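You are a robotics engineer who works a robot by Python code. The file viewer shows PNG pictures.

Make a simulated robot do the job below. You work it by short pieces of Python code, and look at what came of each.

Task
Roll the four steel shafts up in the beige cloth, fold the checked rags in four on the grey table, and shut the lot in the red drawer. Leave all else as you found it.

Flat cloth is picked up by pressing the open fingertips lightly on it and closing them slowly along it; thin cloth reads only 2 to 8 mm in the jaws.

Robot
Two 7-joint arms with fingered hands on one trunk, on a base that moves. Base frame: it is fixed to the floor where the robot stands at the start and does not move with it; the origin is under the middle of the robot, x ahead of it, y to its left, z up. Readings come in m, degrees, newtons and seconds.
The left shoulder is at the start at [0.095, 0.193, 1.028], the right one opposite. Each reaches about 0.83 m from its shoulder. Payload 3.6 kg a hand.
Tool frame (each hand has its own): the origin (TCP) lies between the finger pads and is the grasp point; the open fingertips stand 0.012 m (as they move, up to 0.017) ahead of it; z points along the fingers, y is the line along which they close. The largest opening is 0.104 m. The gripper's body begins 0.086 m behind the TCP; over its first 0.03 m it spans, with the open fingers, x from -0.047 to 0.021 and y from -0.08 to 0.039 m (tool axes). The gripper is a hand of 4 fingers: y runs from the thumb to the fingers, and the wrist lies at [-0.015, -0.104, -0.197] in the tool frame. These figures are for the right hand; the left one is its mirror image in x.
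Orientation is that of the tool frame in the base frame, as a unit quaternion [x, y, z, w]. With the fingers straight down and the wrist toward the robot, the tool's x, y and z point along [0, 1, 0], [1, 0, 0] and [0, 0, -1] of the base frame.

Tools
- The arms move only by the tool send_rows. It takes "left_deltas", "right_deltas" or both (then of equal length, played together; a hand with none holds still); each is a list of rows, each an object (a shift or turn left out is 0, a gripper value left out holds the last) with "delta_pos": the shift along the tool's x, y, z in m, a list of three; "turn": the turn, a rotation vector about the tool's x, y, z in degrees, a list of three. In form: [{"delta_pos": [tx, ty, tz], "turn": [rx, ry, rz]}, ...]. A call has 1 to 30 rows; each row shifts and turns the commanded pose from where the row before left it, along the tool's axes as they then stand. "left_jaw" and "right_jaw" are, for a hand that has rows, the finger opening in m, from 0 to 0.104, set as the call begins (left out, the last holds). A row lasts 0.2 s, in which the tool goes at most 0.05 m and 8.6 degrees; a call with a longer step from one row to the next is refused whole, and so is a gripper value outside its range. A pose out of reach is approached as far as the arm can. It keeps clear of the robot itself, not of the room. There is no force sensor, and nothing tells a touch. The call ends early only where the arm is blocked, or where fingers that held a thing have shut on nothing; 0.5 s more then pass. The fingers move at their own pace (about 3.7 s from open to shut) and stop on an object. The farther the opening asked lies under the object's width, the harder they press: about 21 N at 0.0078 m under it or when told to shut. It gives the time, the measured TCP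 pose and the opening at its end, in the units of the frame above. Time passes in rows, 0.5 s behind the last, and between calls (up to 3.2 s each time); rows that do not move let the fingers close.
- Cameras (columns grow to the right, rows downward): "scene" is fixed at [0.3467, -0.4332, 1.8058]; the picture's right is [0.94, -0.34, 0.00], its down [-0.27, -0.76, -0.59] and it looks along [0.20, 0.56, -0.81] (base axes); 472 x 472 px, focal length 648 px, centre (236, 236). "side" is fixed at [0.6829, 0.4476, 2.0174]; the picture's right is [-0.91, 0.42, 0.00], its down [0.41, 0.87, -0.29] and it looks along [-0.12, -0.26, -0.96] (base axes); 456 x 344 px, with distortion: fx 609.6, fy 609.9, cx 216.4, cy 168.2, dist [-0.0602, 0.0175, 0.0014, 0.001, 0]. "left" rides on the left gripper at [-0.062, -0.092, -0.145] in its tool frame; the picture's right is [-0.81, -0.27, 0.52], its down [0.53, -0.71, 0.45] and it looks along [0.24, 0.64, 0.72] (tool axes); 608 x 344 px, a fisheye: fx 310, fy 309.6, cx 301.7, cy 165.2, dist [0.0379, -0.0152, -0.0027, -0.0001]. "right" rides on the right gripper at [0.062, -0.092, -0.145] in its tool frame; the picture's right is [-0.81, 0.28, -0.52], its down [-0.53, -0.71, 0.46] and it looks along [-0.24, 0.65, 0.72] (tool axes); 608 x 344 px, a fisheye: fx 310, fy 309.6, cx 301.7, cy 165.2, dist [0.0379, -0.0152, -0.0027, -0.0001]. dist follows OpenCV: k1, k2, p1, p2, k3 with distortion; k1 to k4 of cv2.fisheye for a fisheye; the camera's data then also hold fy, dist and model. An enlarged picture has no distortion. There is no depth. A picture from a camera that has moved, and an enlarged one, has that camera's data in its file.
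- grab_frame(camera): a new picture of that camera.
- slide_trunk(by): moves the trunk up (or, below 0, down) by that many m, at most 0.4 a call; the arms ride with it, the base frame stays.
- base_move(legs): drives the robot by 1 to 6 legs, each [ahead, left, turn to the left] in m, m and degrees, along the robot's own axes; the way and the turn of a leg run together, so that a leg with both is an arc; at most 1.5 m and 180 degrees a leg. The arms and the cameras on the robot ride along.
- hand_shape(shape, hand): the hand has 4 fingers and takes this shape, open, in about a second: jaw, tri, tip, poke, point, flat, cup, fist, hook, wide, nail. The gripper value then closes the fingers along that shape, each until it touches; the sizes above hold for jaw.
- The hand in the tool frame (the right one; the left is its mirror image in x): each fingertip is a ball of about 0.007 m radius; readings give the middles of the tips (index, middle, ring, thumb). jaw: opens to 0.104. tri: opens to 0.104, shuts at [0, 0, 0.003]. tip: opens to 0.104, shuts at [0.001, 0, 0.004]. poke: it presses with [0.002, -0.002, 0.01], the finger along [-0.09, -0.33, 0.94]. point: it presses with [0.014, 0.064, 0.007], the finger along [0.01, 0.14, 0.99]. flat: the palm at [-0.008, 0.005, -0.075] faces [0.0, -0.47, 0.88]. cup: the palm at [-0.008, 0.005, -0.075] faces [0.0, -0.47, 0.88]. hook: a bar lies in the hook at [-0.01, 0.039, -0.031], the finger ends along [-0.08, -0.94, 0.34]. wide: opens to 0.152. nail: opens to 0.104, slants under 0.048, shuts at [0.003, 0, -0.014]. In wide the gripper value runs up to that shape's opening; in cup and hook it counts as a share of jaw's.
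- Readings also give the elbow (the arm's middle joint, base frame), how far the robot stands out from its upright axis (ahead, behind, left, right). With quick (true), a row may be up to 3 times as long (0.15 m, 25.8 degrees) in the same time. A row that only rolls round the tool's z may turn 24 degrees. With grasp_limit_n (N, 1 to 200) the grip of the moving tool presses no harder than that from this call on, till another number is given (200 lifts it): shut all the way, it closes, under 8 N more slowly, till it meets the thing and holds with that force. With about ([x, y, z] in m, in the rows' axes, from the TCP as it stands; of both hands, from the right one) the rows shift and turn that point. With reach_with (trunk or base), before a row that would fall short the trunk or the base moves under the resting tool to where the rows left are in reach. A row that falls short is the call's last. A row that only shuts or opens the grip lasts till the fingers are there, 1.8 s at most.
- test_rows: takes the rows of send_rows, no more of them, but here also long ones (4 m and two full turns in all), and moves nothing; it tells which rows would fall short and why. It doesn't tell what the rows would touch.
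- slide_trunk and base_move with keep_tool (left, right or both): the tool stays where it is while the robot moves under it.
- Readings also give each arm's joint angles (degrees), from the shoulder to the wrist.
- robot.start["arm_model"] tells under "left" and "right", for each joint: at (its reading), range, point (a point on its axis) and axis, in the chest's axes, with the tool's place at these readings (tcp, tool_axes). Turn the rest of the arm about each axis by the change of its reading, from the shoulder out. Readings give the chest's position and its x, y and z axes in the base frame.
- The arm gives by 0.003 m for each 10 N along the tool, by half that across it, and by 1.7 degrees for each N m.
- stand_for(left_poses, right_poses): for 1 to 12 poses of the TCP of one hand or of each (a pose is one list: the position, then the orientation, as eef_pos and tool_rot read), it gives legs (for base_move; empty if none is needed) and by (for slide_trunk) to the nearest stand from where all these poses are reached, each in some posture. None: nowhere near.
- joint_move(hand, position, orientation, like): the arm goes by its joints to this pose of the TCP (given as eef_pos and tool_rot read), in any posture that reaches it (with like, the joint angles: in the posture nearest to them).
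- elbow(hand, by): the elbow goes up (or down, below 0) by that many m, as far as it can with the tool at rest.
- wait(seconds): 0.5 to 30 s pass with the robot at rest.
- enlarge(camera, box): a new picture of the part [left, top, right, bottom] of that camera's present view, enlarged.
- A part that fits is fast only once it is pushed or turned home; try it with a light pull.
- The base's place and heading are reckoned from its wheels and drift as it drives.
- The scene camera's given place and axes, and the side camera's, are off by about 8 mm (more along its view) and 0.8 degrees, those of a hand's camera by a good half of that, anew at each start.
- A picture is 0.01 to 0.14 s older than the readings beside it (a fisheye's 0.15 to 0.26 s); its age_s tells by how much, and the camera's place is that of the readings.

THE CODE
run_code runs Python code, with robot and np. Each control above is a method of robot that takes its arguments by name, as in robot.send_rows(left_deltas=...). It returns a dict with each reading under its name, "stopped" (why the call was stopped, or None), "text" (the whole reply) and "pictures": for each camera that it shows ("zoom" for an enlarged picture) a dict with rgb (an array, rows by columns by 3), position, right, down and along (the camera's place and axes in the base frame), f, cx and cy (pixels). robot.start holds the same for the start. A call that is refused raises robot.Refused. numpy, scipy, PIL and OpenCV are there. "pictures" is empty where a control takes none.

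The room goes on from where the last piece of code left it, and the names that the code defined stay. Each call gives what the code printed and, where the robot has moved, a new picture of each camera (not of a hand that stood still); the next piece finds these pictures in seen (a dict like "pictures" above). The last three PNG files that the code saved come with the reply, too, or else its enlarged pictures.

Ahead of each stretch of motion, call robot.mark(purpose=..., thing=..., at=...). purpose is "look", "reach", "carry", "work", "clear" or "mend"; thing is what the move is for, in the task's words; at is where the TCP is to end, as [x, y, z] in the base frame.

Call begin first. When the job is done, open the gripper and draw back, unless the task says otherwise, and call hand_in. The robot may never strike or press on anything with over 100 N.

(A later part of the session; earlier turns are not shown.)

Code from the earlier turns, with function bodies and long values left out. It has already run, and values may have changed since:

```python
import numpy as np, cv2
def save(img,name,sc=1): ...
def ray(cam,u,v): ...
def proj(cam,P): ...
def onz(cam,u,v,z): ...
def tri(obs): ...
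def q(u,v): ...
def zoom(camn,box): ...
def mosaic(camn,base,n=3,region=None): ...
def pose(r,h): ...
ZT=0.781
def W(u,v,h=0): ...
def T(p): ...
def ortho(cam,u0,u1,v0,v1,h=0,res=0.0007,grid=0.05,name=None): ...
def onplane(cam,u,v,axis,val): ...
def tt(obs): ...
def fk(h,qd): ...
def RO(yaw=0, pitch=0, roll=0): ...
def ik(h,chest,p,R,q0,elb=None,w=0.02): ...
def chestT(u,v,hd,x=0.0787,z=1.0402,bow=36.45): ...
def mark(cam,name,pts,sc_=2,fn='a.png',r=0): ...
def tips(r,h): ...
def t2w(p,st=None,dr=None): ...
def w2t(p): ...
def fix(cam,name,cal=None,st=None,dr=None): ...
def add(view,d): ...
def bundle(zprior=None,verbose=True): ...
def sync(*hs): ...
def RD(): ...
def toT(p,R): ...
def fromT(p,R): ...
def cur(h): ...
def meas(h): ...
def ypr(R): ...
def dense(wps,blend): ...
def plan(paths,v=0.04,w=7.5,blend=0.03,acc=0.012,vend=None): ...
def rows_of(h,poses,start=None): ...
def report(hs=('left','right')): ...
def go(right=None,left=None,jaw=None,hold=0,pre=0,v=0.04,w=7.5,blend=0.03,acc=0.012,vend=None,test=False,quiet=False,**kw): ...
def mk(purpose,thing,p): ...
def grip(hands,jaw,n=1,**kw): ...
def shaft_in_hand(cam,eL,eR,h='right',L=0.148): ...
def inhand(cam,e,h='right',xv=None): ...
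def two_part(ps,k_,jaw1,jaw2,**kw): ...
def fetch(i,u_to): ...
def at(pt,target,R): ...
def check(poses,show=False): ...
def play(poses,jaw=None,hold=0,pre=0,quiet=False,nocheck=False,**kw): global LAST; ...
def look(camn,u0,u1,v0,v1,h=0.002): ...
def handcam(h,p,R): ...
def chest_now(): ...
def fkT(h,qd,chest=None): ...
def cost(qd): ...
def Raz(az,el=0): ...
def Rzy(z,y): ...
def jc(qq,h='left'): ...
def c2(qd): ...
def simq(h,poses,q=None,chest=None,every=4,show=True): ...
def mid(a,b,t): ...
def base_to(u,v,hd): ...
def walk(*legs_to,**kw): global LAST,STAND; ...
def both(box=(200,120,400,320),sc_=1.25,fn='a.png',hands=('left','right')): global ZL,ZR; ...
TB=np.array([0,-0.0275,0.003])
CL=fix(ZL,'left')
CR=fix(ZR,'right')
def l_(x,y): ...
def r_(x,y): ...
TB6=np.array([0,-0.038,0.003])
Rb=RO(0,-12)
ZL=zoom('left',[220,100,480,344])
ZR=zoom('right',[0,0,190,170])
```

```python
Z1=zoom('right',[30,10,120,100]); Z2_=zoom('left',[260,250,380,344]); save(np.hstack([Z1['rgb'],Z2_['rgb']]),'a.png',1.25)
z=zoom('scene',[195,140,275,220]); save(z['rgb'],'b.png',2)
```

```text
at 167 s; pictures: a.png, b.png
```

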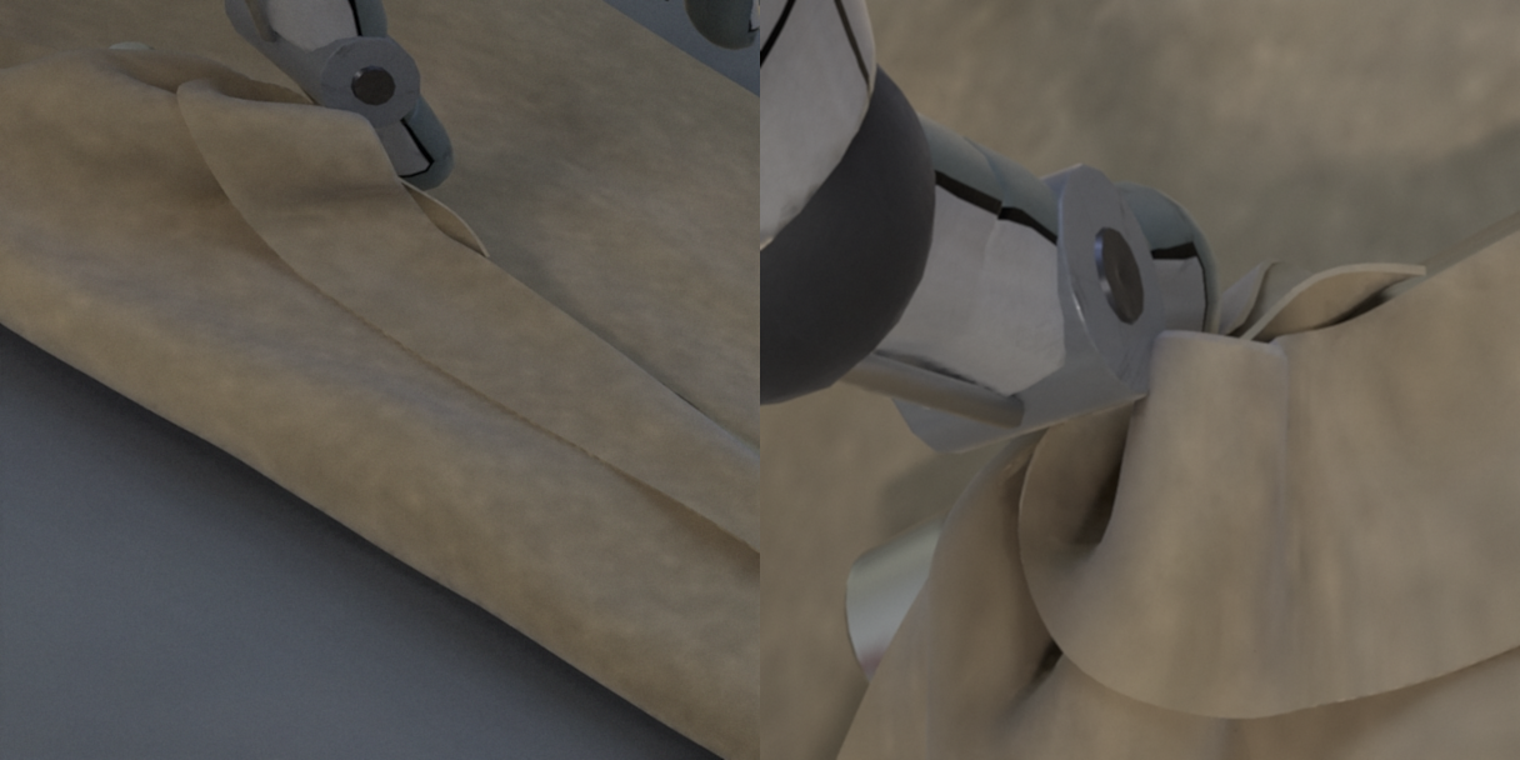

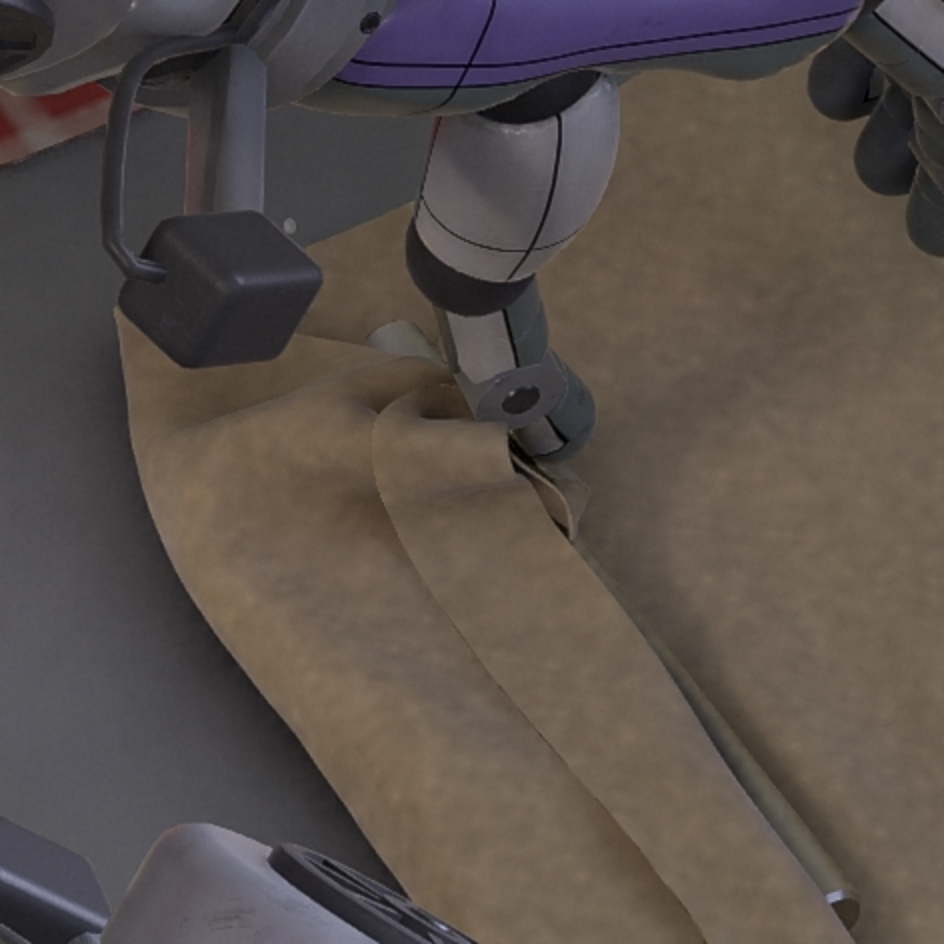

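```python
mk('mend','beige cloth',(0.235,0.525,0.022))
go(left=[at(TB6,(0.188,0.480,0.0195),Rb),at(TB6,(0.194,0.500,0.014),Rb),at(TB6,(0.200,0.522,0.0105),Rb)],v=0.008,acc=0.004,blend=0.008)
ZL=zoom('left',[220,100,480,344]); ZR=zoom('right',[0,0,190,170]); save(np.hstack([ZL['rgb'],ZR['rgb']]),'a.png',1.25)
```

```text
t 170.0 rows 12
 left at [0.2363 0.5217 0.0217] ypr [ -0.1 -11.8  -0.1] off [-0.2 -0.3  0.4] open 0.0601 elbow [-0.17  0.62  0.11] q [85, 48, -38, 95, 45, -63, 23]
    tips [[-0.0055, 0.0373, 0.0049], [0.0112, 0.0382, 0.0046], [0.0272, 0.0396, -0.0003], [0.0, -0.0383, 0.0034]] tip h [0.0245 0.025  0.03   0.0105]
at 170 s; pictures: scene, left, side, a.png
```

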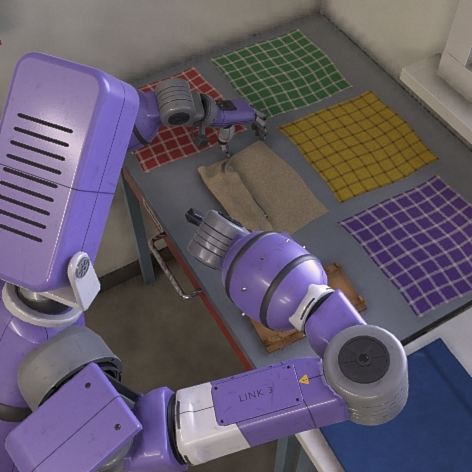

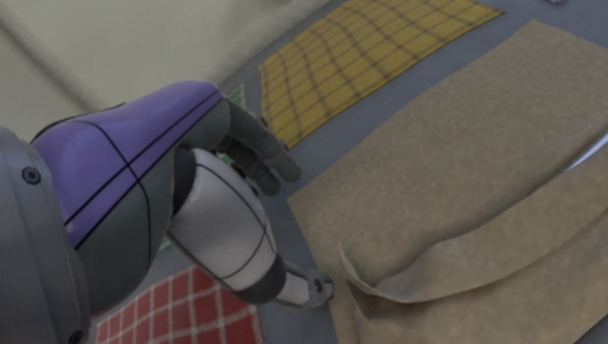

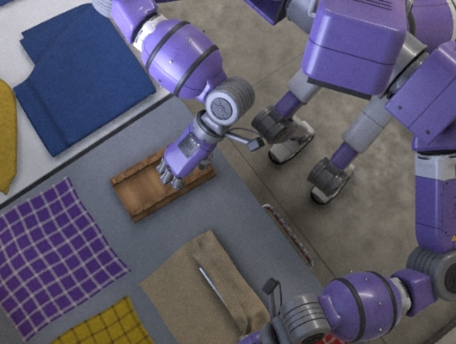

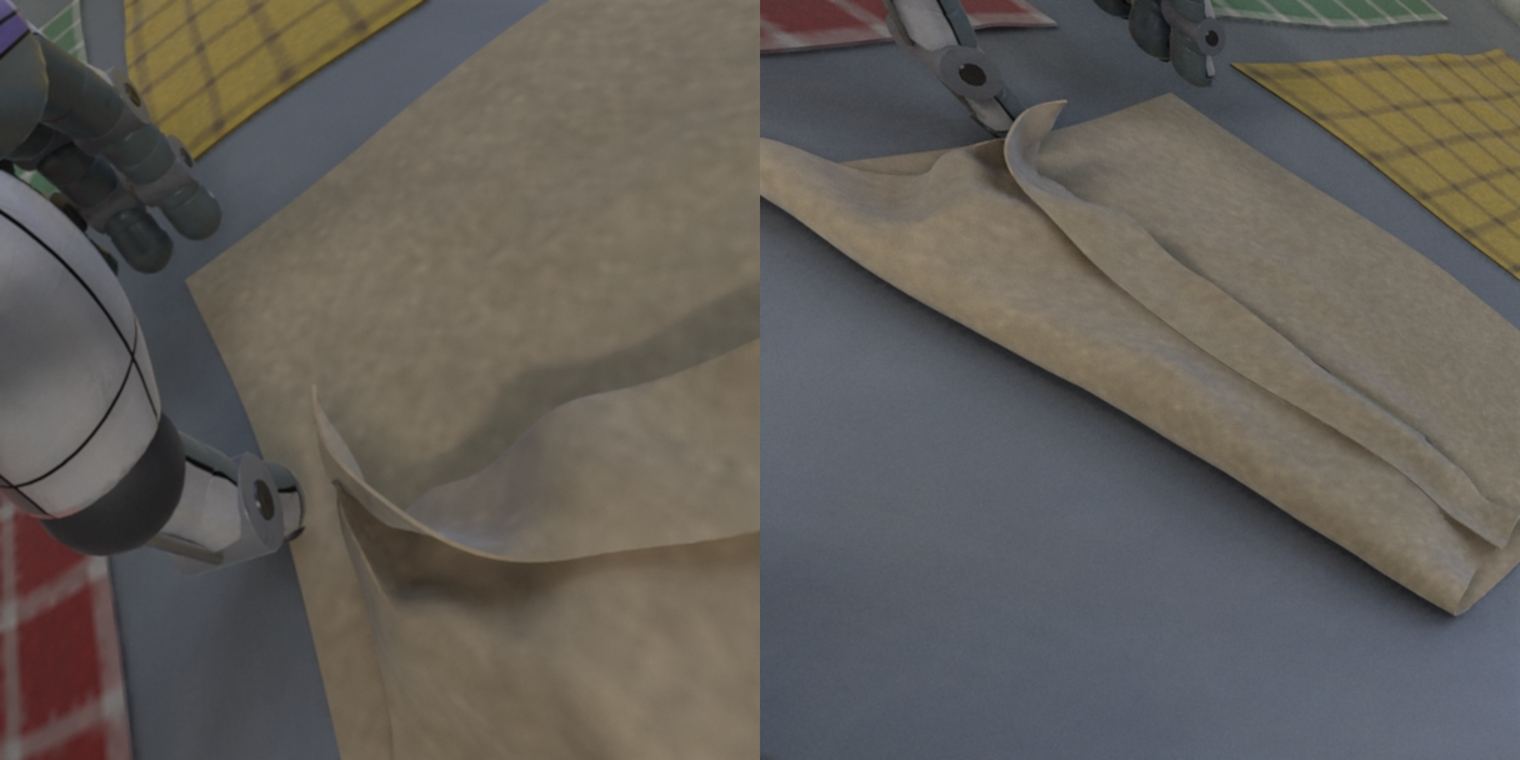

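```python
CL=fix(ZL,'left'); CR=fix(ZR,'right')
print('corner',tt([l_(313,383),r_(1068,100)]))
def curve3d(camA,ptsA,camB,ptsB,n=200):
    B=np.array(ptsB,float); t=np.linspace(0,len(B)-1,n); Bd=np.stack([np.interp(t,np.arange(len(B)),B[:,k_]) for k_ in(0,1)],1)
    for a in ptsA:
        rs=[tri([(camA,*a),(camB,*b)]) for b in Bd]; i=int(np.argmin([r[1][0] for r in rs])); print(T(rs[i][0]),rs[i][1],i)
curve3d(CL,[l_(*e)[1:] for e in[(318,420),(345,475),(400,515),(470,550),(540,561),(640,549)]],CR,[r_(*e)[1:] for e in[(1068,100),(1035,104),(1014,122),(1005,145),(1009,172),(1035,205),(1075,245),(1130,295),(1200,345)]])
print('crest end',tt([l_(336,484),r_(1040,160)]))
```

```text
corner (array([0.2031, 0.4973, 0.0324]), [0.0, 0.0])
[0.1967 0.4992 0.0309] [0.0, 0.0] 17
[0.1866 0.4987 0.0278] [0.0, 0.0] 43
[0.1762 0.492  0.0277] [0.0, 0.0] 65
[0.1674 0.4842 0.0264] [0.0, 0.0] 90
[0.1601 0.4748 0.0323] [0.0, 0.0] 96
[0.1518 0.4624 0.0462] [0.0, 0.0] 84
crest end (array([0.1983, 0.5095, 0.0043]), [0.0011, 0.0011])
at 170 s; pictures: none, as the robot has not moved
```

```python
mk('reach','beige cloth',(0.183,0.498,0.024))
Rp=RO(-45,0)
go(left=[((0.228,0.53,0.05),RO(-8,-10)),((0.186,0.503,0.062),RO(-40,-2)),((0.183,0.498,0.0245),Rp)],jaw=0.04,v=0.02,acc=0.008,vend=0.004,blend=0.015)
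ZL=zoom('left',[220,130,420,320]); ZR=zoom('right',[0,0,130,120]); save(np.hstack([ZL['rgb'],ZR['rgb']]),'a.png',1.25)
```

```text
t 172.7 rows 11
 left at [0.1826 0.4983 0.0246] ypr [-45.   -0.2   0.2] off [-0.4  0.3  0.1] open 0.0398 elbow [-0.15  0.62  0.14] q [93, 48, -40, 84, 83, -77, -31]
    tips [[-0.006, 0.0274, 0.004], [0.0117, 0.0274, 0.0039], [0.0263, 0.0279, -0.0003], [-0.0006, -0.0279, 0.003]] tip h [0.0207 0.0208 0.0251 0.0215]
at 173 s; pictures: scene, left, side, a.png
```

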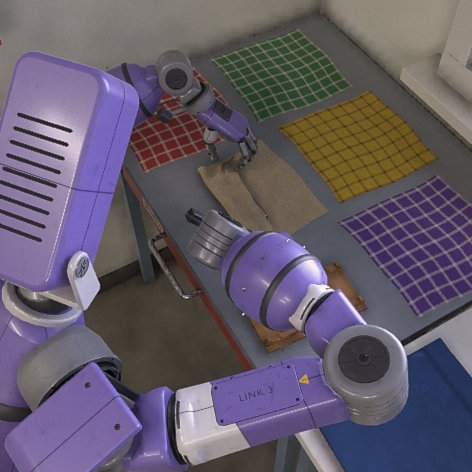

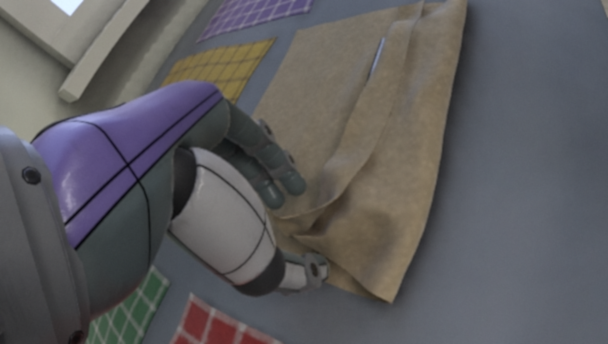

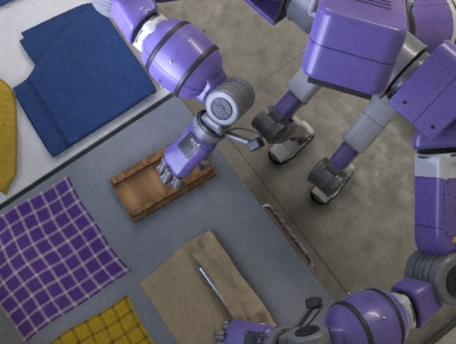

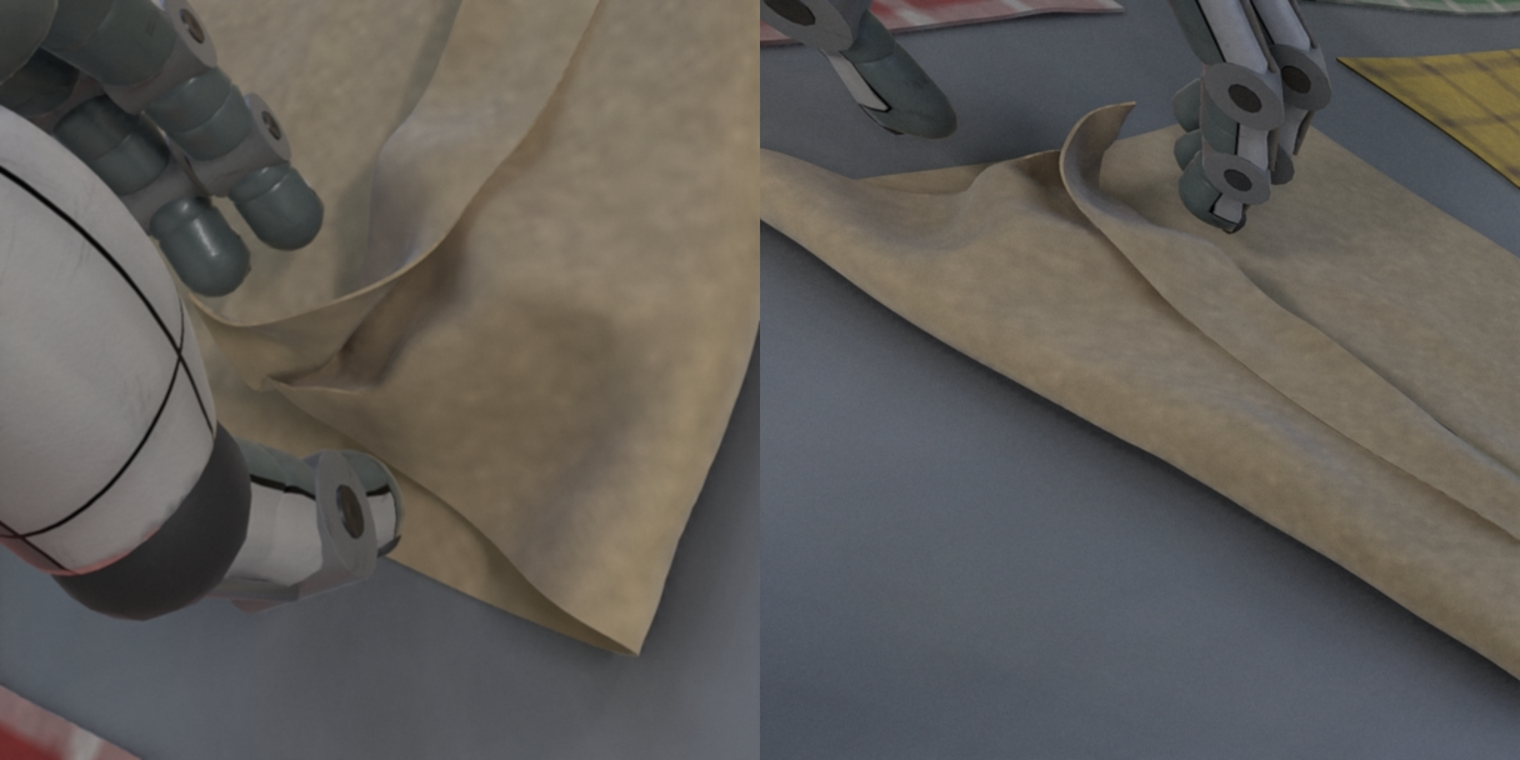

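```python
play({'left':[(np.array([0.183+0.002*t,0.498-0.001*t,0.0245-0.003*t]),Rp) for t in np.linspace(1/7,1,7)]},jaw=0.0,hold=1,grasp_limit_n=20)
mk('work','beige cloth',(0.18,0.507,0.065))
go(left=[((0.185,0.503,0.045),RO(-28,3)),((0.178,0.507,0.066),RO(-8,10))],v=0.008,acc=0.004,w=6,blend=0.01)
ZL=zoom('left',[220,60,520,344]); ZR=zoom('right',[0,0,230,190]); save(np.hstack([ZL['rgb'],ZR['rgb']]),'a.png',1.25)
```

```text
t 176.4 rows 8
 left at [0.1844 0.4974 0.0228] ypr [-45.   -0.2   0.2] off [-0.6  0.4  1.3] open 0.0 elbow [-0.15  0.62  0.14] q [93, 47, -40, 83, 83, -77, -31]
    tips [[-0.0058, 0.0015, 0.0035], [0.0098, 0.0, 0.0046], [0.0269, -0.0002, -0.0001], [0.0001, -0.0061, 0.0029]] tip h [0.0193 0.0182 0.023  0.0199]
t 178.8 rows 9
 left at [0.1772 0.5067 0.0668] ypr [-8.  10.   0.1] off [-0.8 -0.3  0.8] open 0.0 elbow [-0.14  0.62  0.17] q [101, 47, -46, 92, 64, -88, 16]
    tips [[-0.006, 0.0032, 0.004], [0.0098, 0.0, 0.0046], [0.0269, -0.0002, -0.0001], [0.0009, -0.0042, 0.0034]] tip h [0.0623 0.0623 0.067  0.0642]
at 180 s; pictures: scene, left, side, a.png
```

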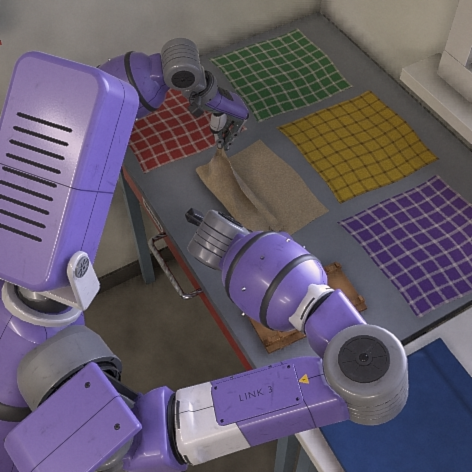

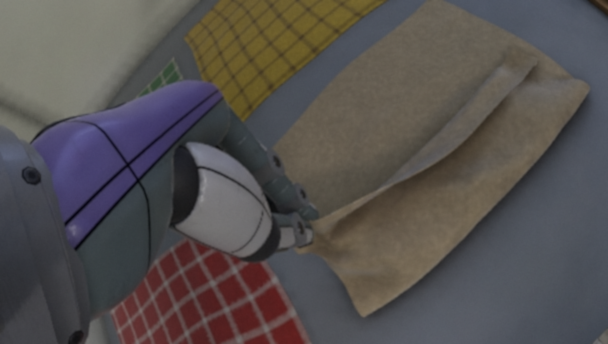

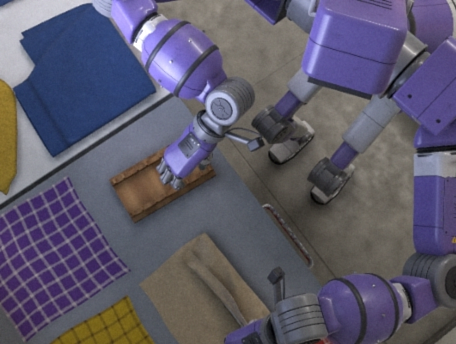

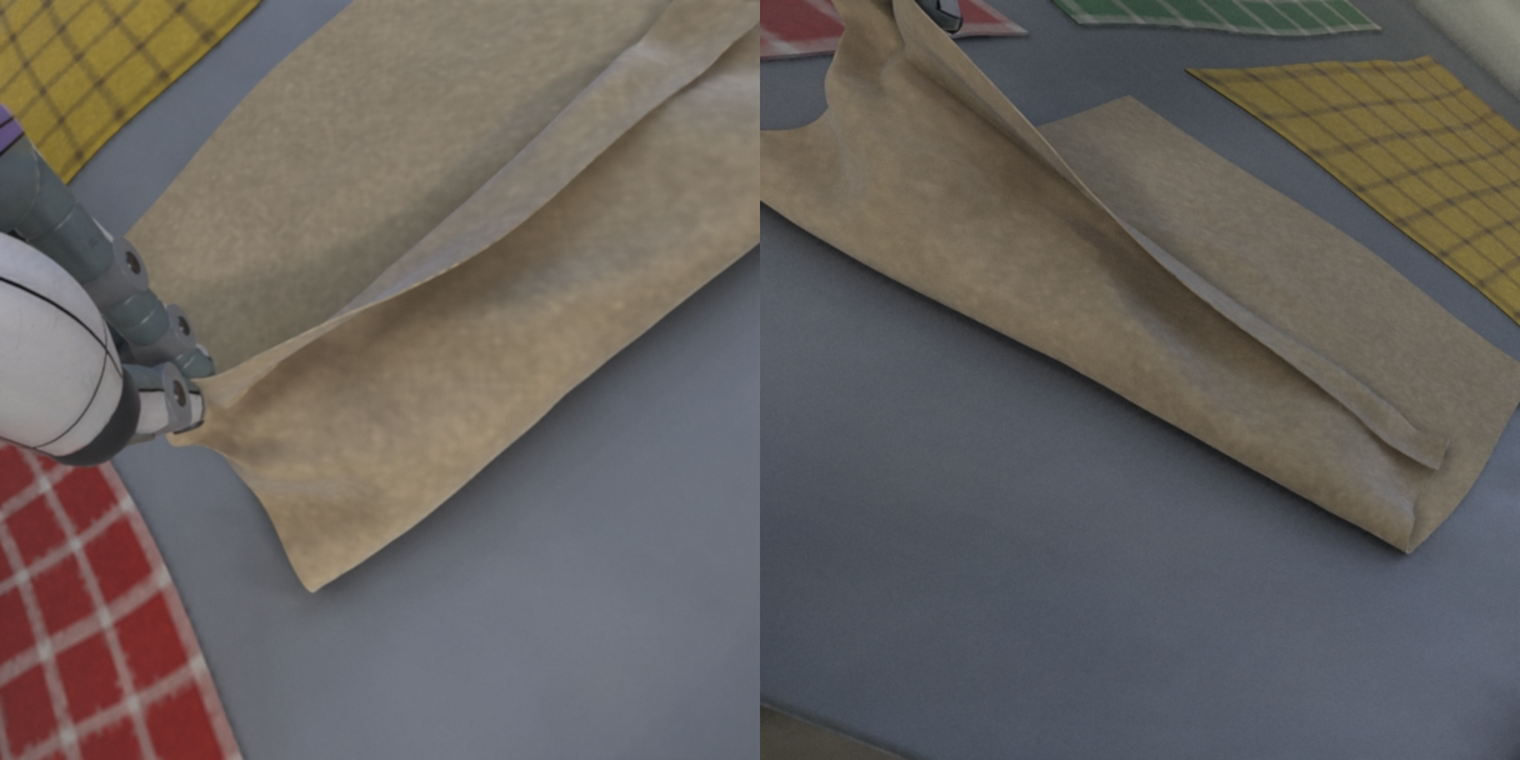

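```python
ZL=zoom('left',[440,20,600,170]); ZR=zoom('right',[100,70,210,170]); save(np.hstack([ZL['rgb'],ZR['rgb']]),'a.png',1.25)
z=zoom('scene',[225,180,305,260]); save(z['rgb'],'b.png',2); ZS=z
```

```text
at 180 s; pictures: a.png, b.png
```

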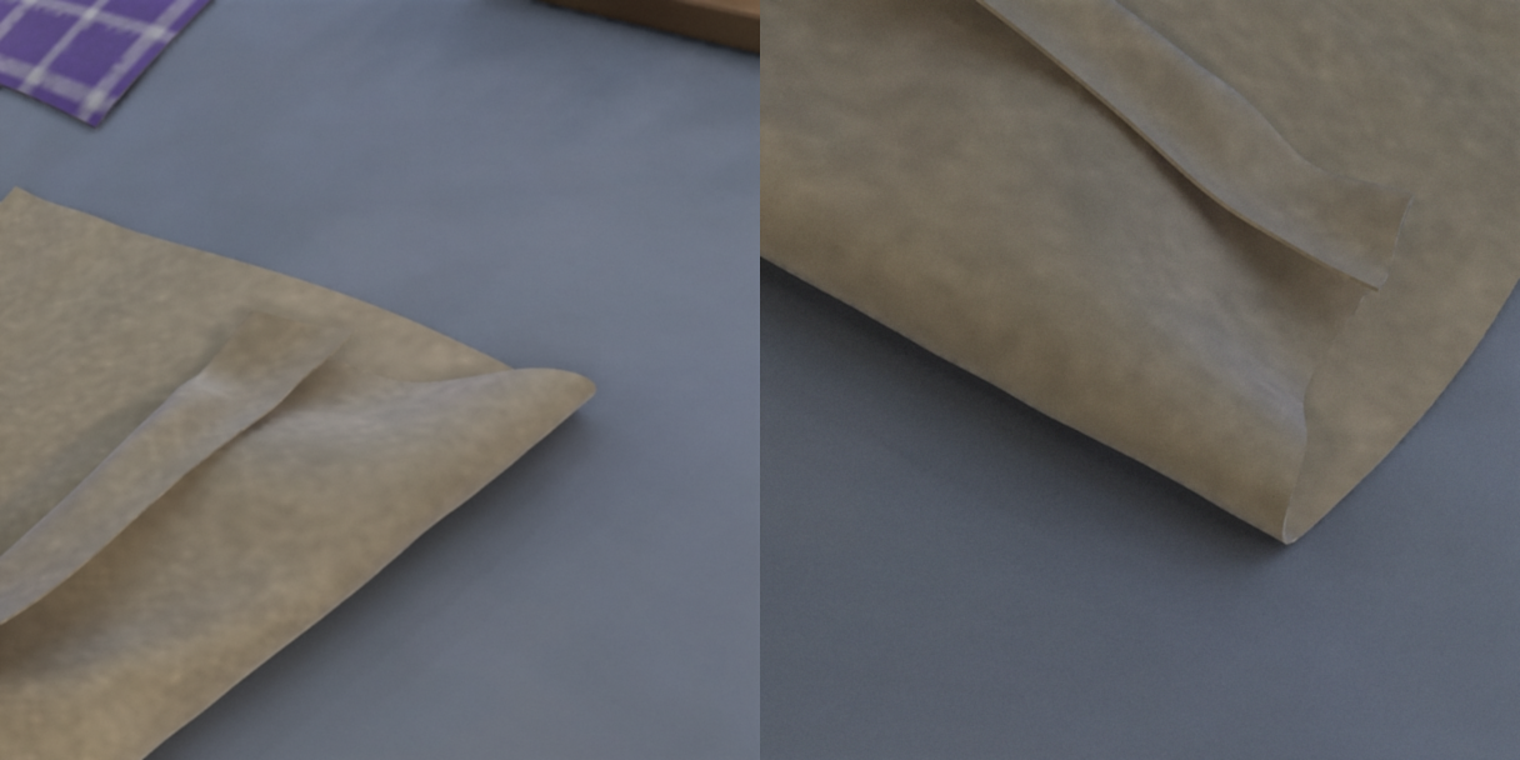

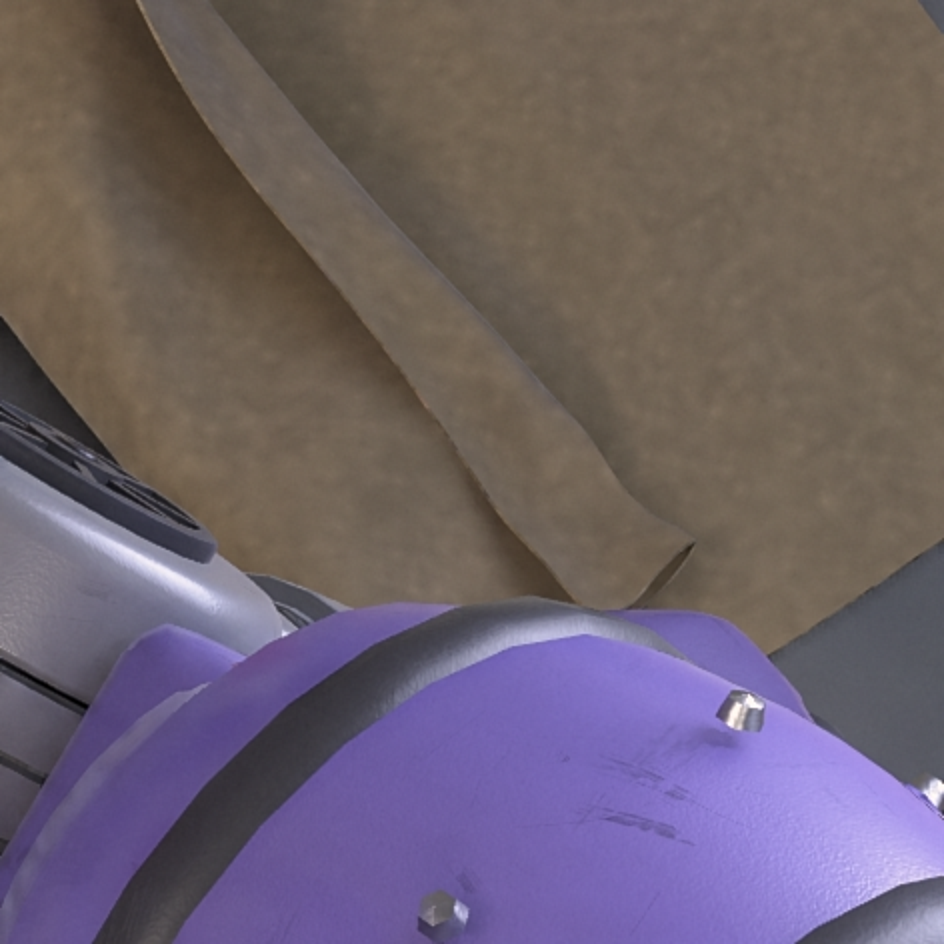

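```python
CL=fix(ZL,'left'); CR=fix(ZR,'right'); CS=fix(ZS,'scene')
print('corner',tt([l_(352,334),r_(1380,289)]))
print('crest end',tt([l_(243,306),r_(1412,199),(CS,694/2,543/2)]))
curve3d(CS,[(e[0]/2,e[1]/2) for e in[(560,590),(500,515),(440,425),(360,320),(260,192)]],CR,[r_(*e)[1:] for e in[(1380,289),(1290,245),(1210,195),(1100,100),(980,0)]])
print('crease end',tt([l_(596,388),r_(1289,543)]))
print('far right corner',T(onz(CL,*l_(16,186)[1:],ZT+0.001)))
```

```text
corner (array([0.175 , 0.2976, 0.0109]), [0.0002, 0.0002])
crest end (array([0.1972, 0.3048, 0.0112]), [0.0032, 0.0017, 0.0024])
[0.1685 0.305  0.0168] [0.0, 0.0] 32
[0.1685 0.3239 0.0155] [0.0, 0.0] 101
[0.1671 0.341  0.0214] [0.0001, 0.0001] 150
[0.1612 0.3565 0.0334] [0.0019, 0.0019] 199
[0.1407 0.3501 0.0674] [0.0136, 0.0136] 199
crease end (array([0.1296, 0.2835, 0.0068]), [0.001, 0.001])
far right corner [0.3013 0.2931 0.001 ]
at 180 s; pictures: none, as the robot has not moved
```

```python
mk('reach','beige cloth',(0.21,0.304,0.019))
Rb=RO(0,-12)
go(right=[at(TB,(0.125,0.285,0.055),RO(0,-8)),at(TB,(0.152,0.300,0.03),Rb),at(TB,(0.156,0.301,0.0102),Rb)],v=0.025,acc=0.008,vend=0.004,blend=0.015,quiet=True)
go(right=[at(TB,(0.172,0.302,0.0102),Rb),at(TB,(0.187,0.305,0.011),Rb)],v=0.007,acc=0.004,blend=0.005)
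ZL=zoom('left',[440,0,608,160]); ZR=zoom('right',[200,150,380,330]); save(np.hstack([ZL['rgb'],ZR['rgb']]),'a.png',1.25)
```

```text
t 185.1 rows 7
 right at [0.2133 0.3052 0.0202] ypr [ -0.1 -11.9   0.1] off [0.  0.2 0.5] open 0.0385 elbow [0.05 0.01 0.28] q [133, 10, -108, 95, -134, 80, -75]
    tips [[0.0065, 0.0273, 0.0039], [-0.0112, 0.0285, 0.0046], [-0.0266, 0.028, 0.0002], [0.0, -0.028, 0.0026]] tip h [0.022  0.0216 0.0257 0.0119]
at 185 s; pictures: scene, right, side, a.png
```

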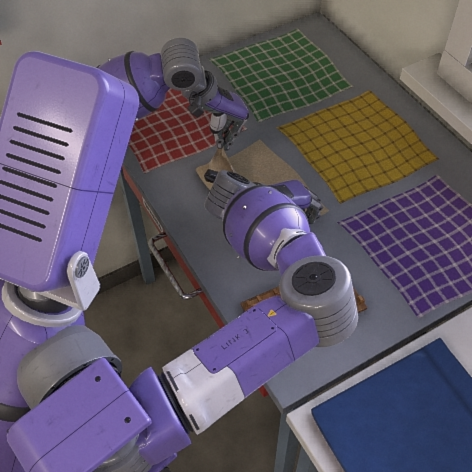

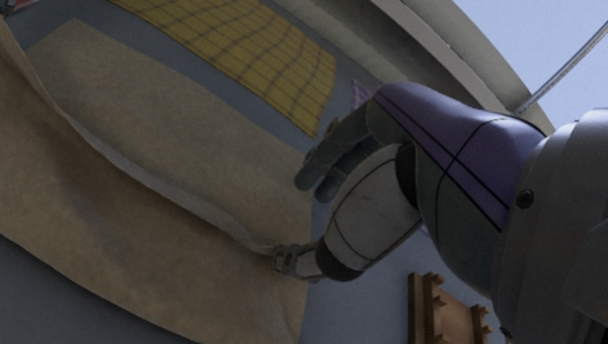

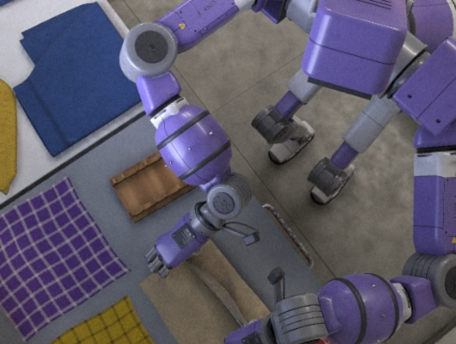

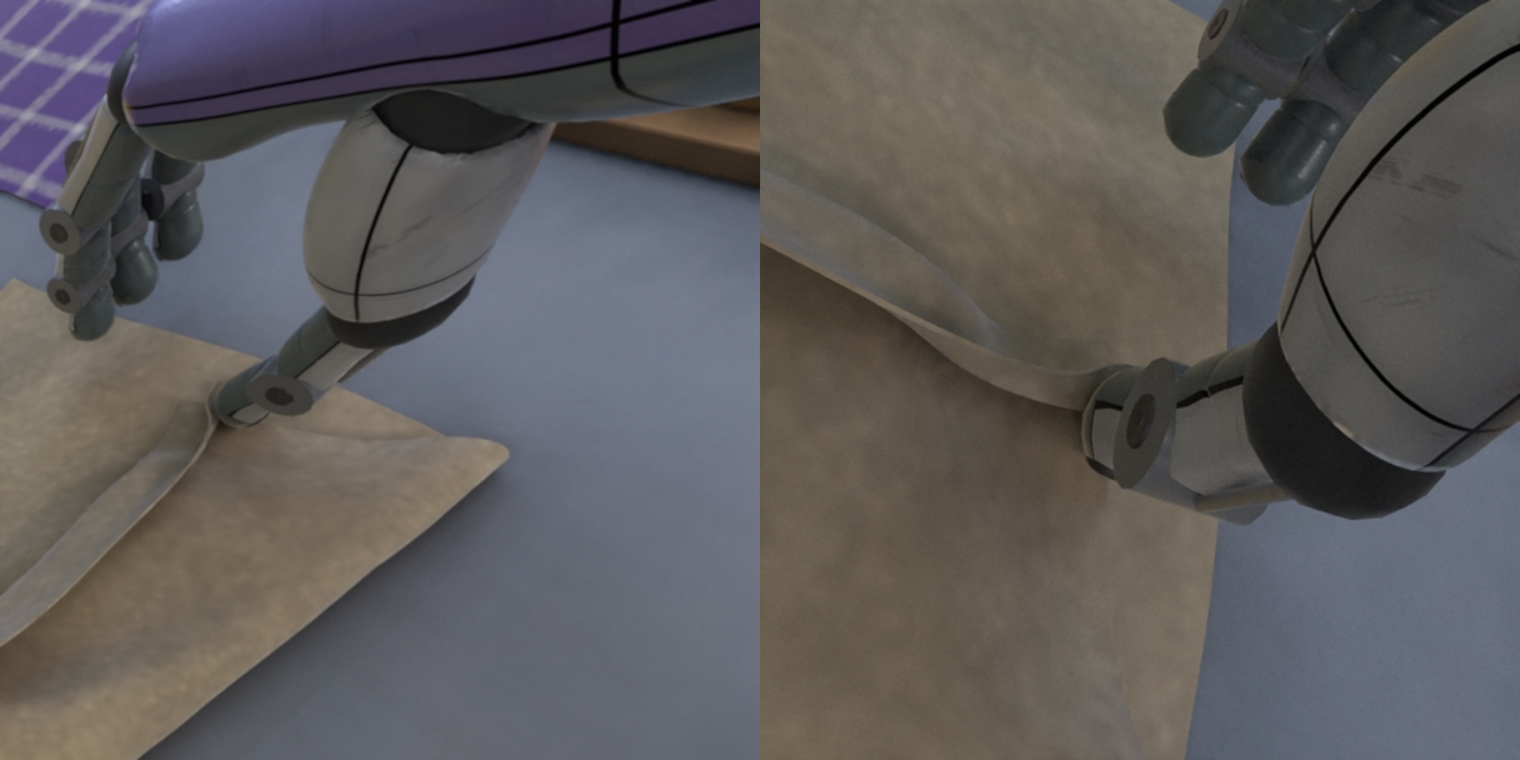

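```python
ps=[]
for t in np.linspace(1/7,1,7):
    tb=np.array([0,-0.0275+0.021*t,0.003]); ps.append(at(tb,(0.187+0.001*t,0.305+0.004*t,0.011-0.001*t),RO(0,-12+10*t)))
play({'right':ps},jaw=0.0,hold=1,grasp_limit_n=20)
mk('work','beige cloth',(0.185,0.307,0.055))
go(right=[((0.193,0.309,0.035),RO(0,4)),((0.184,0.307,0.055),RO(0,10))],v=0.008,acc=0.004,w=6,blend=0.01)
both(box=(100,40,400,340))
```

```text
t 187.3 rows 8
 right at [0.1948 0.3095 0.0138] ypr [ 0.  -2.1 -0.2] off [0.4 0.5 0.6] open 0.0 elbow [0.05 0.01 0.27] q [132, 10, -105, 92, -124, 79, -82]
    tips [[0.0063, 0.0027, 0.0039], [-0.0112, 0.0008, 0.0042], [-0.0272, 0.0, -0.0002], [-0.0012, -0.0028, 0.003]] tip h [0.01   0.0097 0.0141 0.0107]
t 189.7 rows 8
 right at [0.1838 0.3076 0.0554] ypr [-0.   9.9  0.2] off [-0.2  0.6  0.4] open 0.0 elbow [0.05 0.01 0.29] q [135, 11, -98, 86, -108, 82, -94]
    tips [[0.0065, 0.005, 0.0042], [-0.0112, 0.0029, 0.0038], [-0.0272, 0.0027, 0.0006], [-0.0014, -0.0046, 0.0023]] tip h [0.0504 0.0511 0.0542 0.0539]
at 190 s; pictures: scene, right, side, a.png
```

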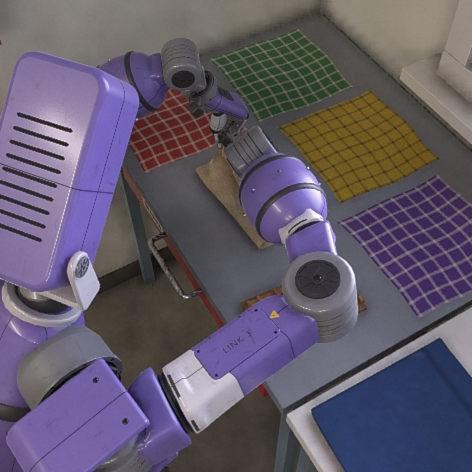

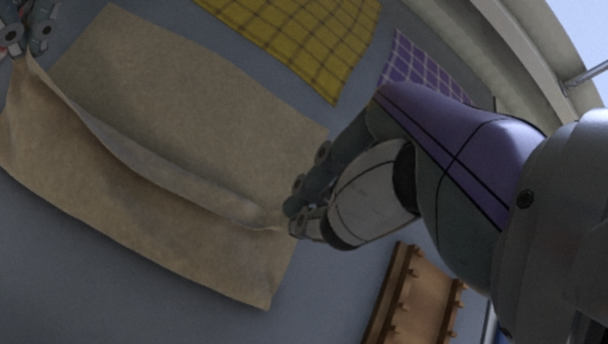

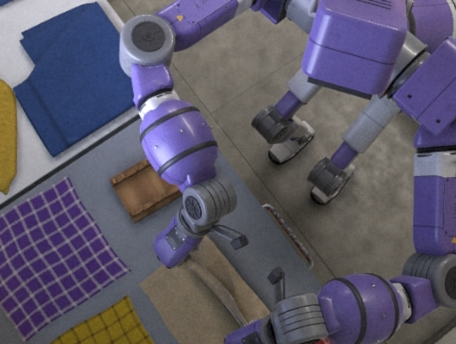

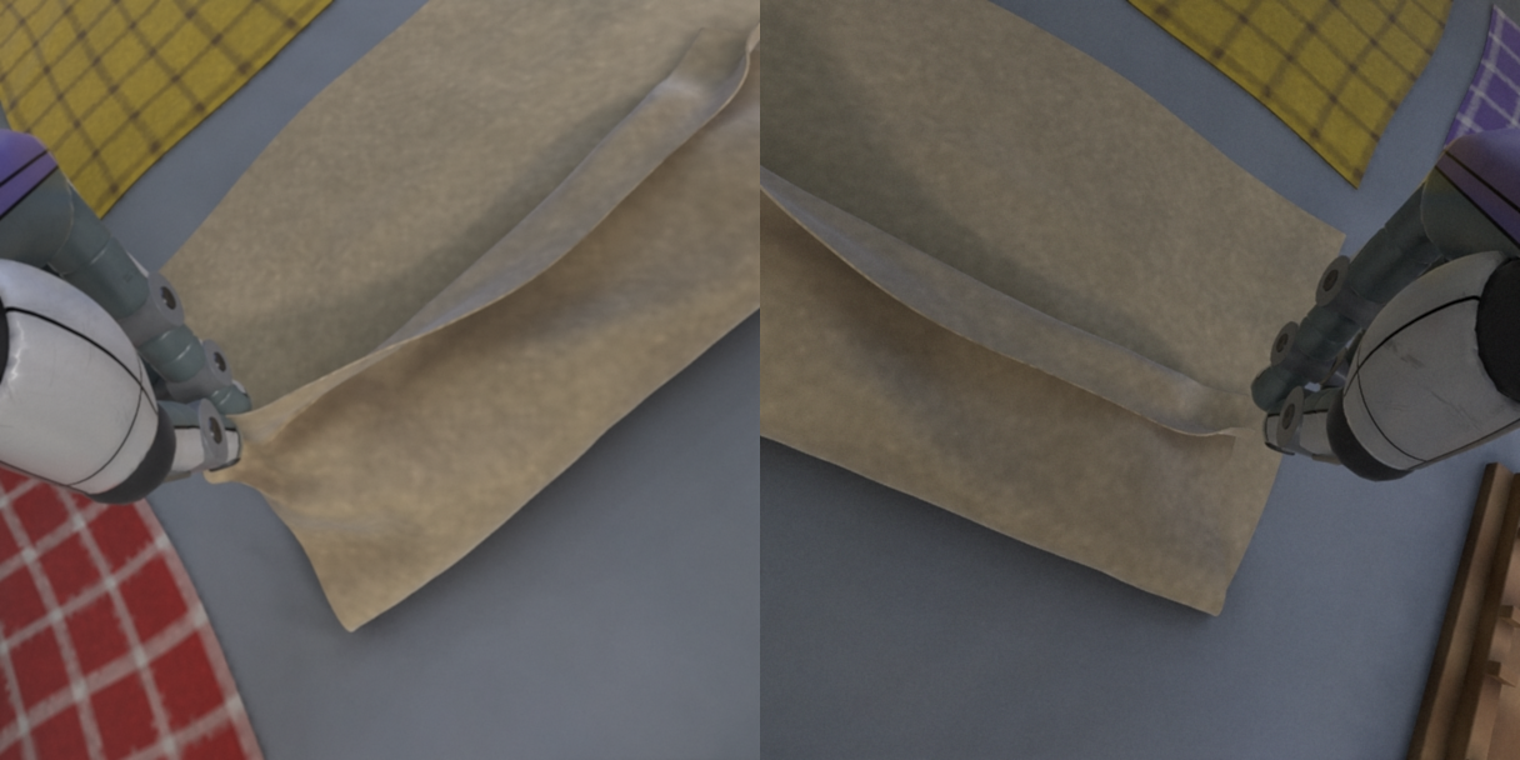

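```python
mk('work','beige cloth',(0.205,0.355,0.03))
Rq=RO(0,-5,14)
go(right=[((0.150,0.325,0.058),RO(0,0,7)),((0.143,0.356,0.045),Rq),((0.146,0.358,0.031),Rq)],v=0.015,acc=0.006,blend=0.01,quiet=True)
go(right=[((0.175,0.358,0.031),Rq),((0.203,0.356,0.029),Rq)],left=[((0.192,0.509,0.052),RO(-6,15)),((0.202,0.511,0.030),RO(-4,20))],v=0.008,acc=0.004,blend=0.01)
both(box=(100,40,400,340))
```

```text
t 193.9 rows 9
 right at [0.203  0.3567 0.0298] ypr [-0.2 -5.1 13.8] off [0.  0.7 0.8] open 0.0 elbow [0.06 0.01 0.26] q [130, 10, -102, 92, -132, 71, -74]
    tips [[0.0066, 0.0055, 0.0048], [-0.0111, 0.0035, 0.0052], [-0.0272, 0.0027, 0.0006], [-0.0005, -0.0026, 0.0028]] tip h [0.0272 0.0225 0.023  0.0267]
 left at [0.2013 0.511  0.0307] ypr [-3.9 19.7  0.1] off [-0.7  0.   0.7] open 0.0 elbow [-0.1   0.58  0.17] q [105, 38, -50, 74, 62, -92, 12]
    tips [[-0.006, 0.0032, 0.004], [0.0098, 0.0, 0.0046], [0.0269, -0.0002, -0.0001], [0.0009, -0.0042, 0.0034]] tip h [0.0258 0.0264 0.0309 0.0289]
at 194 s; pictures: scene, right, left, side, a.png
```

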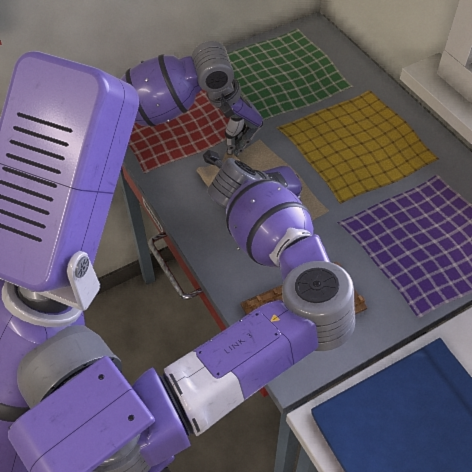

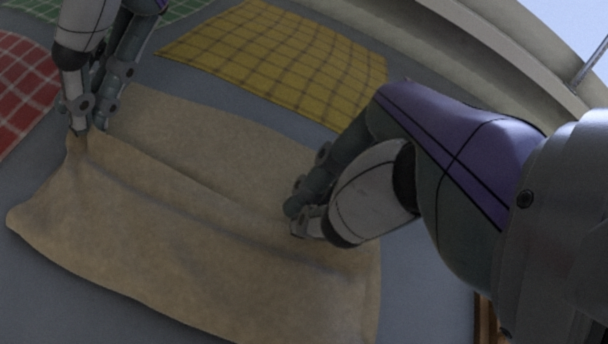

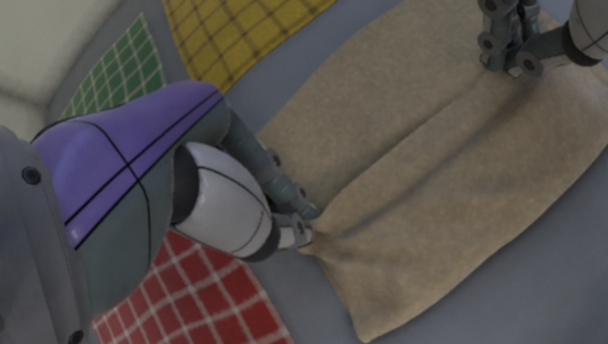

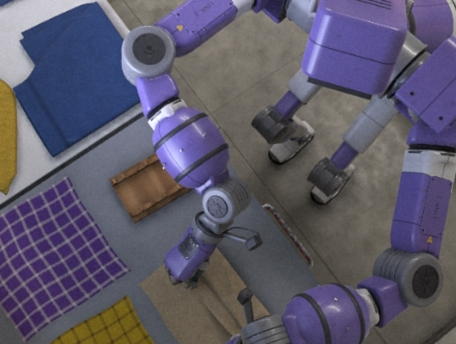

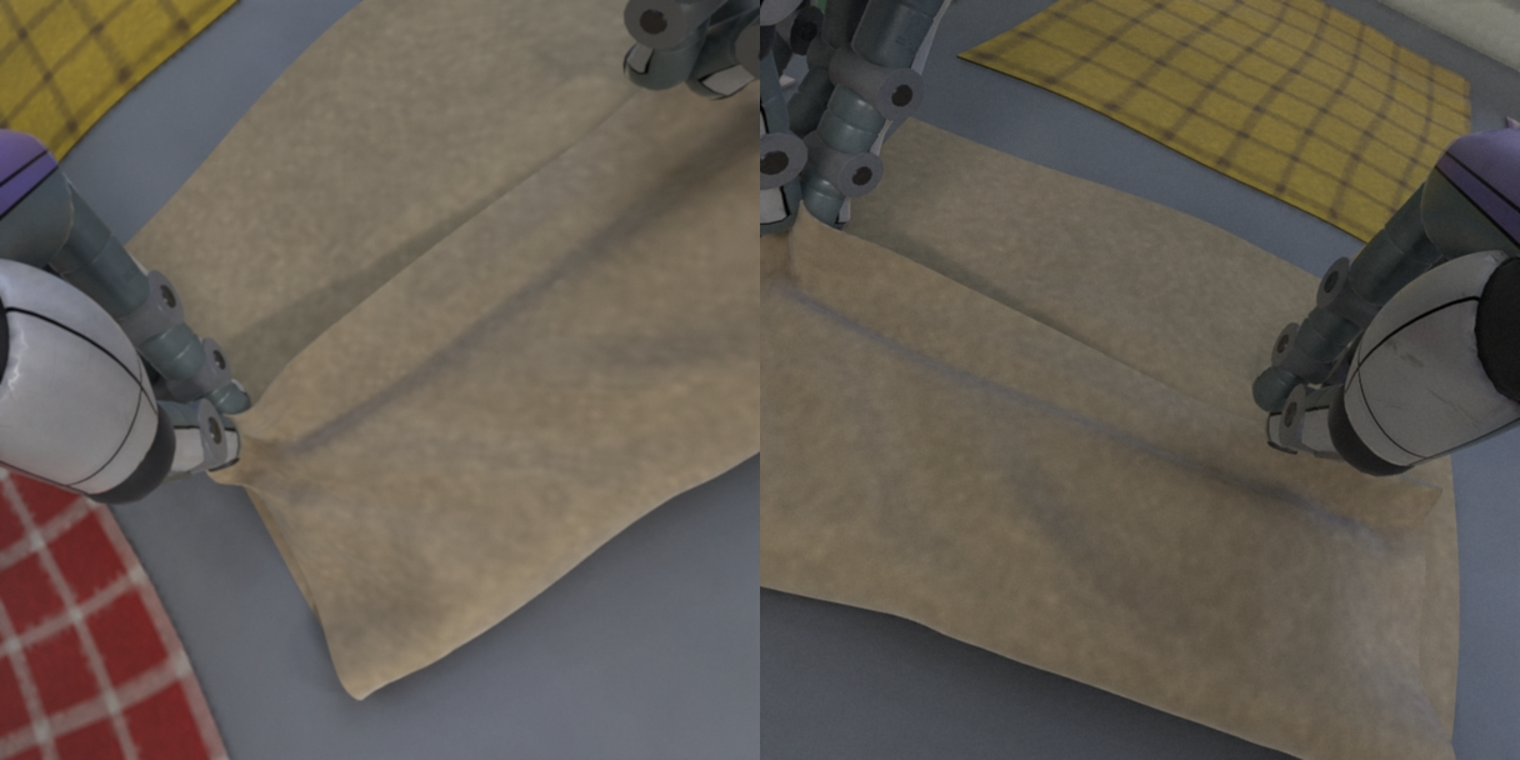

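```python
mk('clear','beige cloth',(0.21,0.51,0.05))
play({'left':[(np.array([0.202+0.004*t,0.511,0.030+0.004*t]),RO(-4,20-6*t)) for t in np.linspace(1/4,1,4)]},jaw=0.022,quiet=True)
mk('reach','beige cloth with the shafts',(0.17,0.405,0.045))
go(right=[((0.215,0.33,0.06),RO(0,-3,8)),((0.225,0.235,0.075),RO(10,0,0))],left=[((0.208,0.505,0.06),RO(-2,12)),((0.175,0.405,0.06),RO(0,12,-7))],jaw={'right':0.034},v=0.02,acc=0.008,blend=0.02)
ZL=zoom('left',[160,60,560,344]); ZR=zoom('right',[0,30,280,300]); save(np.hstack([ZL['rgb'],ZR['rgb']]),'a.png',1.25)
A_=look('side',0.05,0.33,0.25,0.56); B_=look('scene',0.05,0.33,0.25,0.56)
save(np.hstack([ortho(c_,0.07,0.33,0.26,0.56,0.01,res=0.0004,grid=0.02) for c_ in(A_,fix(ZL,'left'))]),'b.png')
```

```text
t 197.7 rows 10
 right at [0.2254 0.2354 0.0752] ypr [10.  -0.1  0.3] off [0.4 0.4 0.2] open 0.0359 elbow [ 0.04 -0.07  0.31] q [140, 26, -102, 98, -116, 71, -102]
    tips [[0.0061, 0.0243, 0.0037], [-0.0108, 0.0243, 0.0041], [-0.0275, 0.0244, 0.0], [-0.0007, -0.0249, 0.0028]] tip h [0.0716 0.0711 0.0751 0.0724]
 left at [0.1734 0.4046 0.0606] ypr [-0.2 12.  -6.7] off [-1.6 -0.4  0.6] open 0.0221 elbow [-0.11  0.59  0.15] q [101, 38, -48, 98, 61, -93, 39]
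    tips [[-0.0053, 0.0182, 0.0032], [0.0116, 0.0174, 0.0032], [0.0282, 0.018, 0.0005], [0.0007, -0.019, 0.0028]] tip h [0.0543 0.0526 0.0532 0.0617]
at 198 s; pictures: scene, right, left, side, a.png, b.png
```

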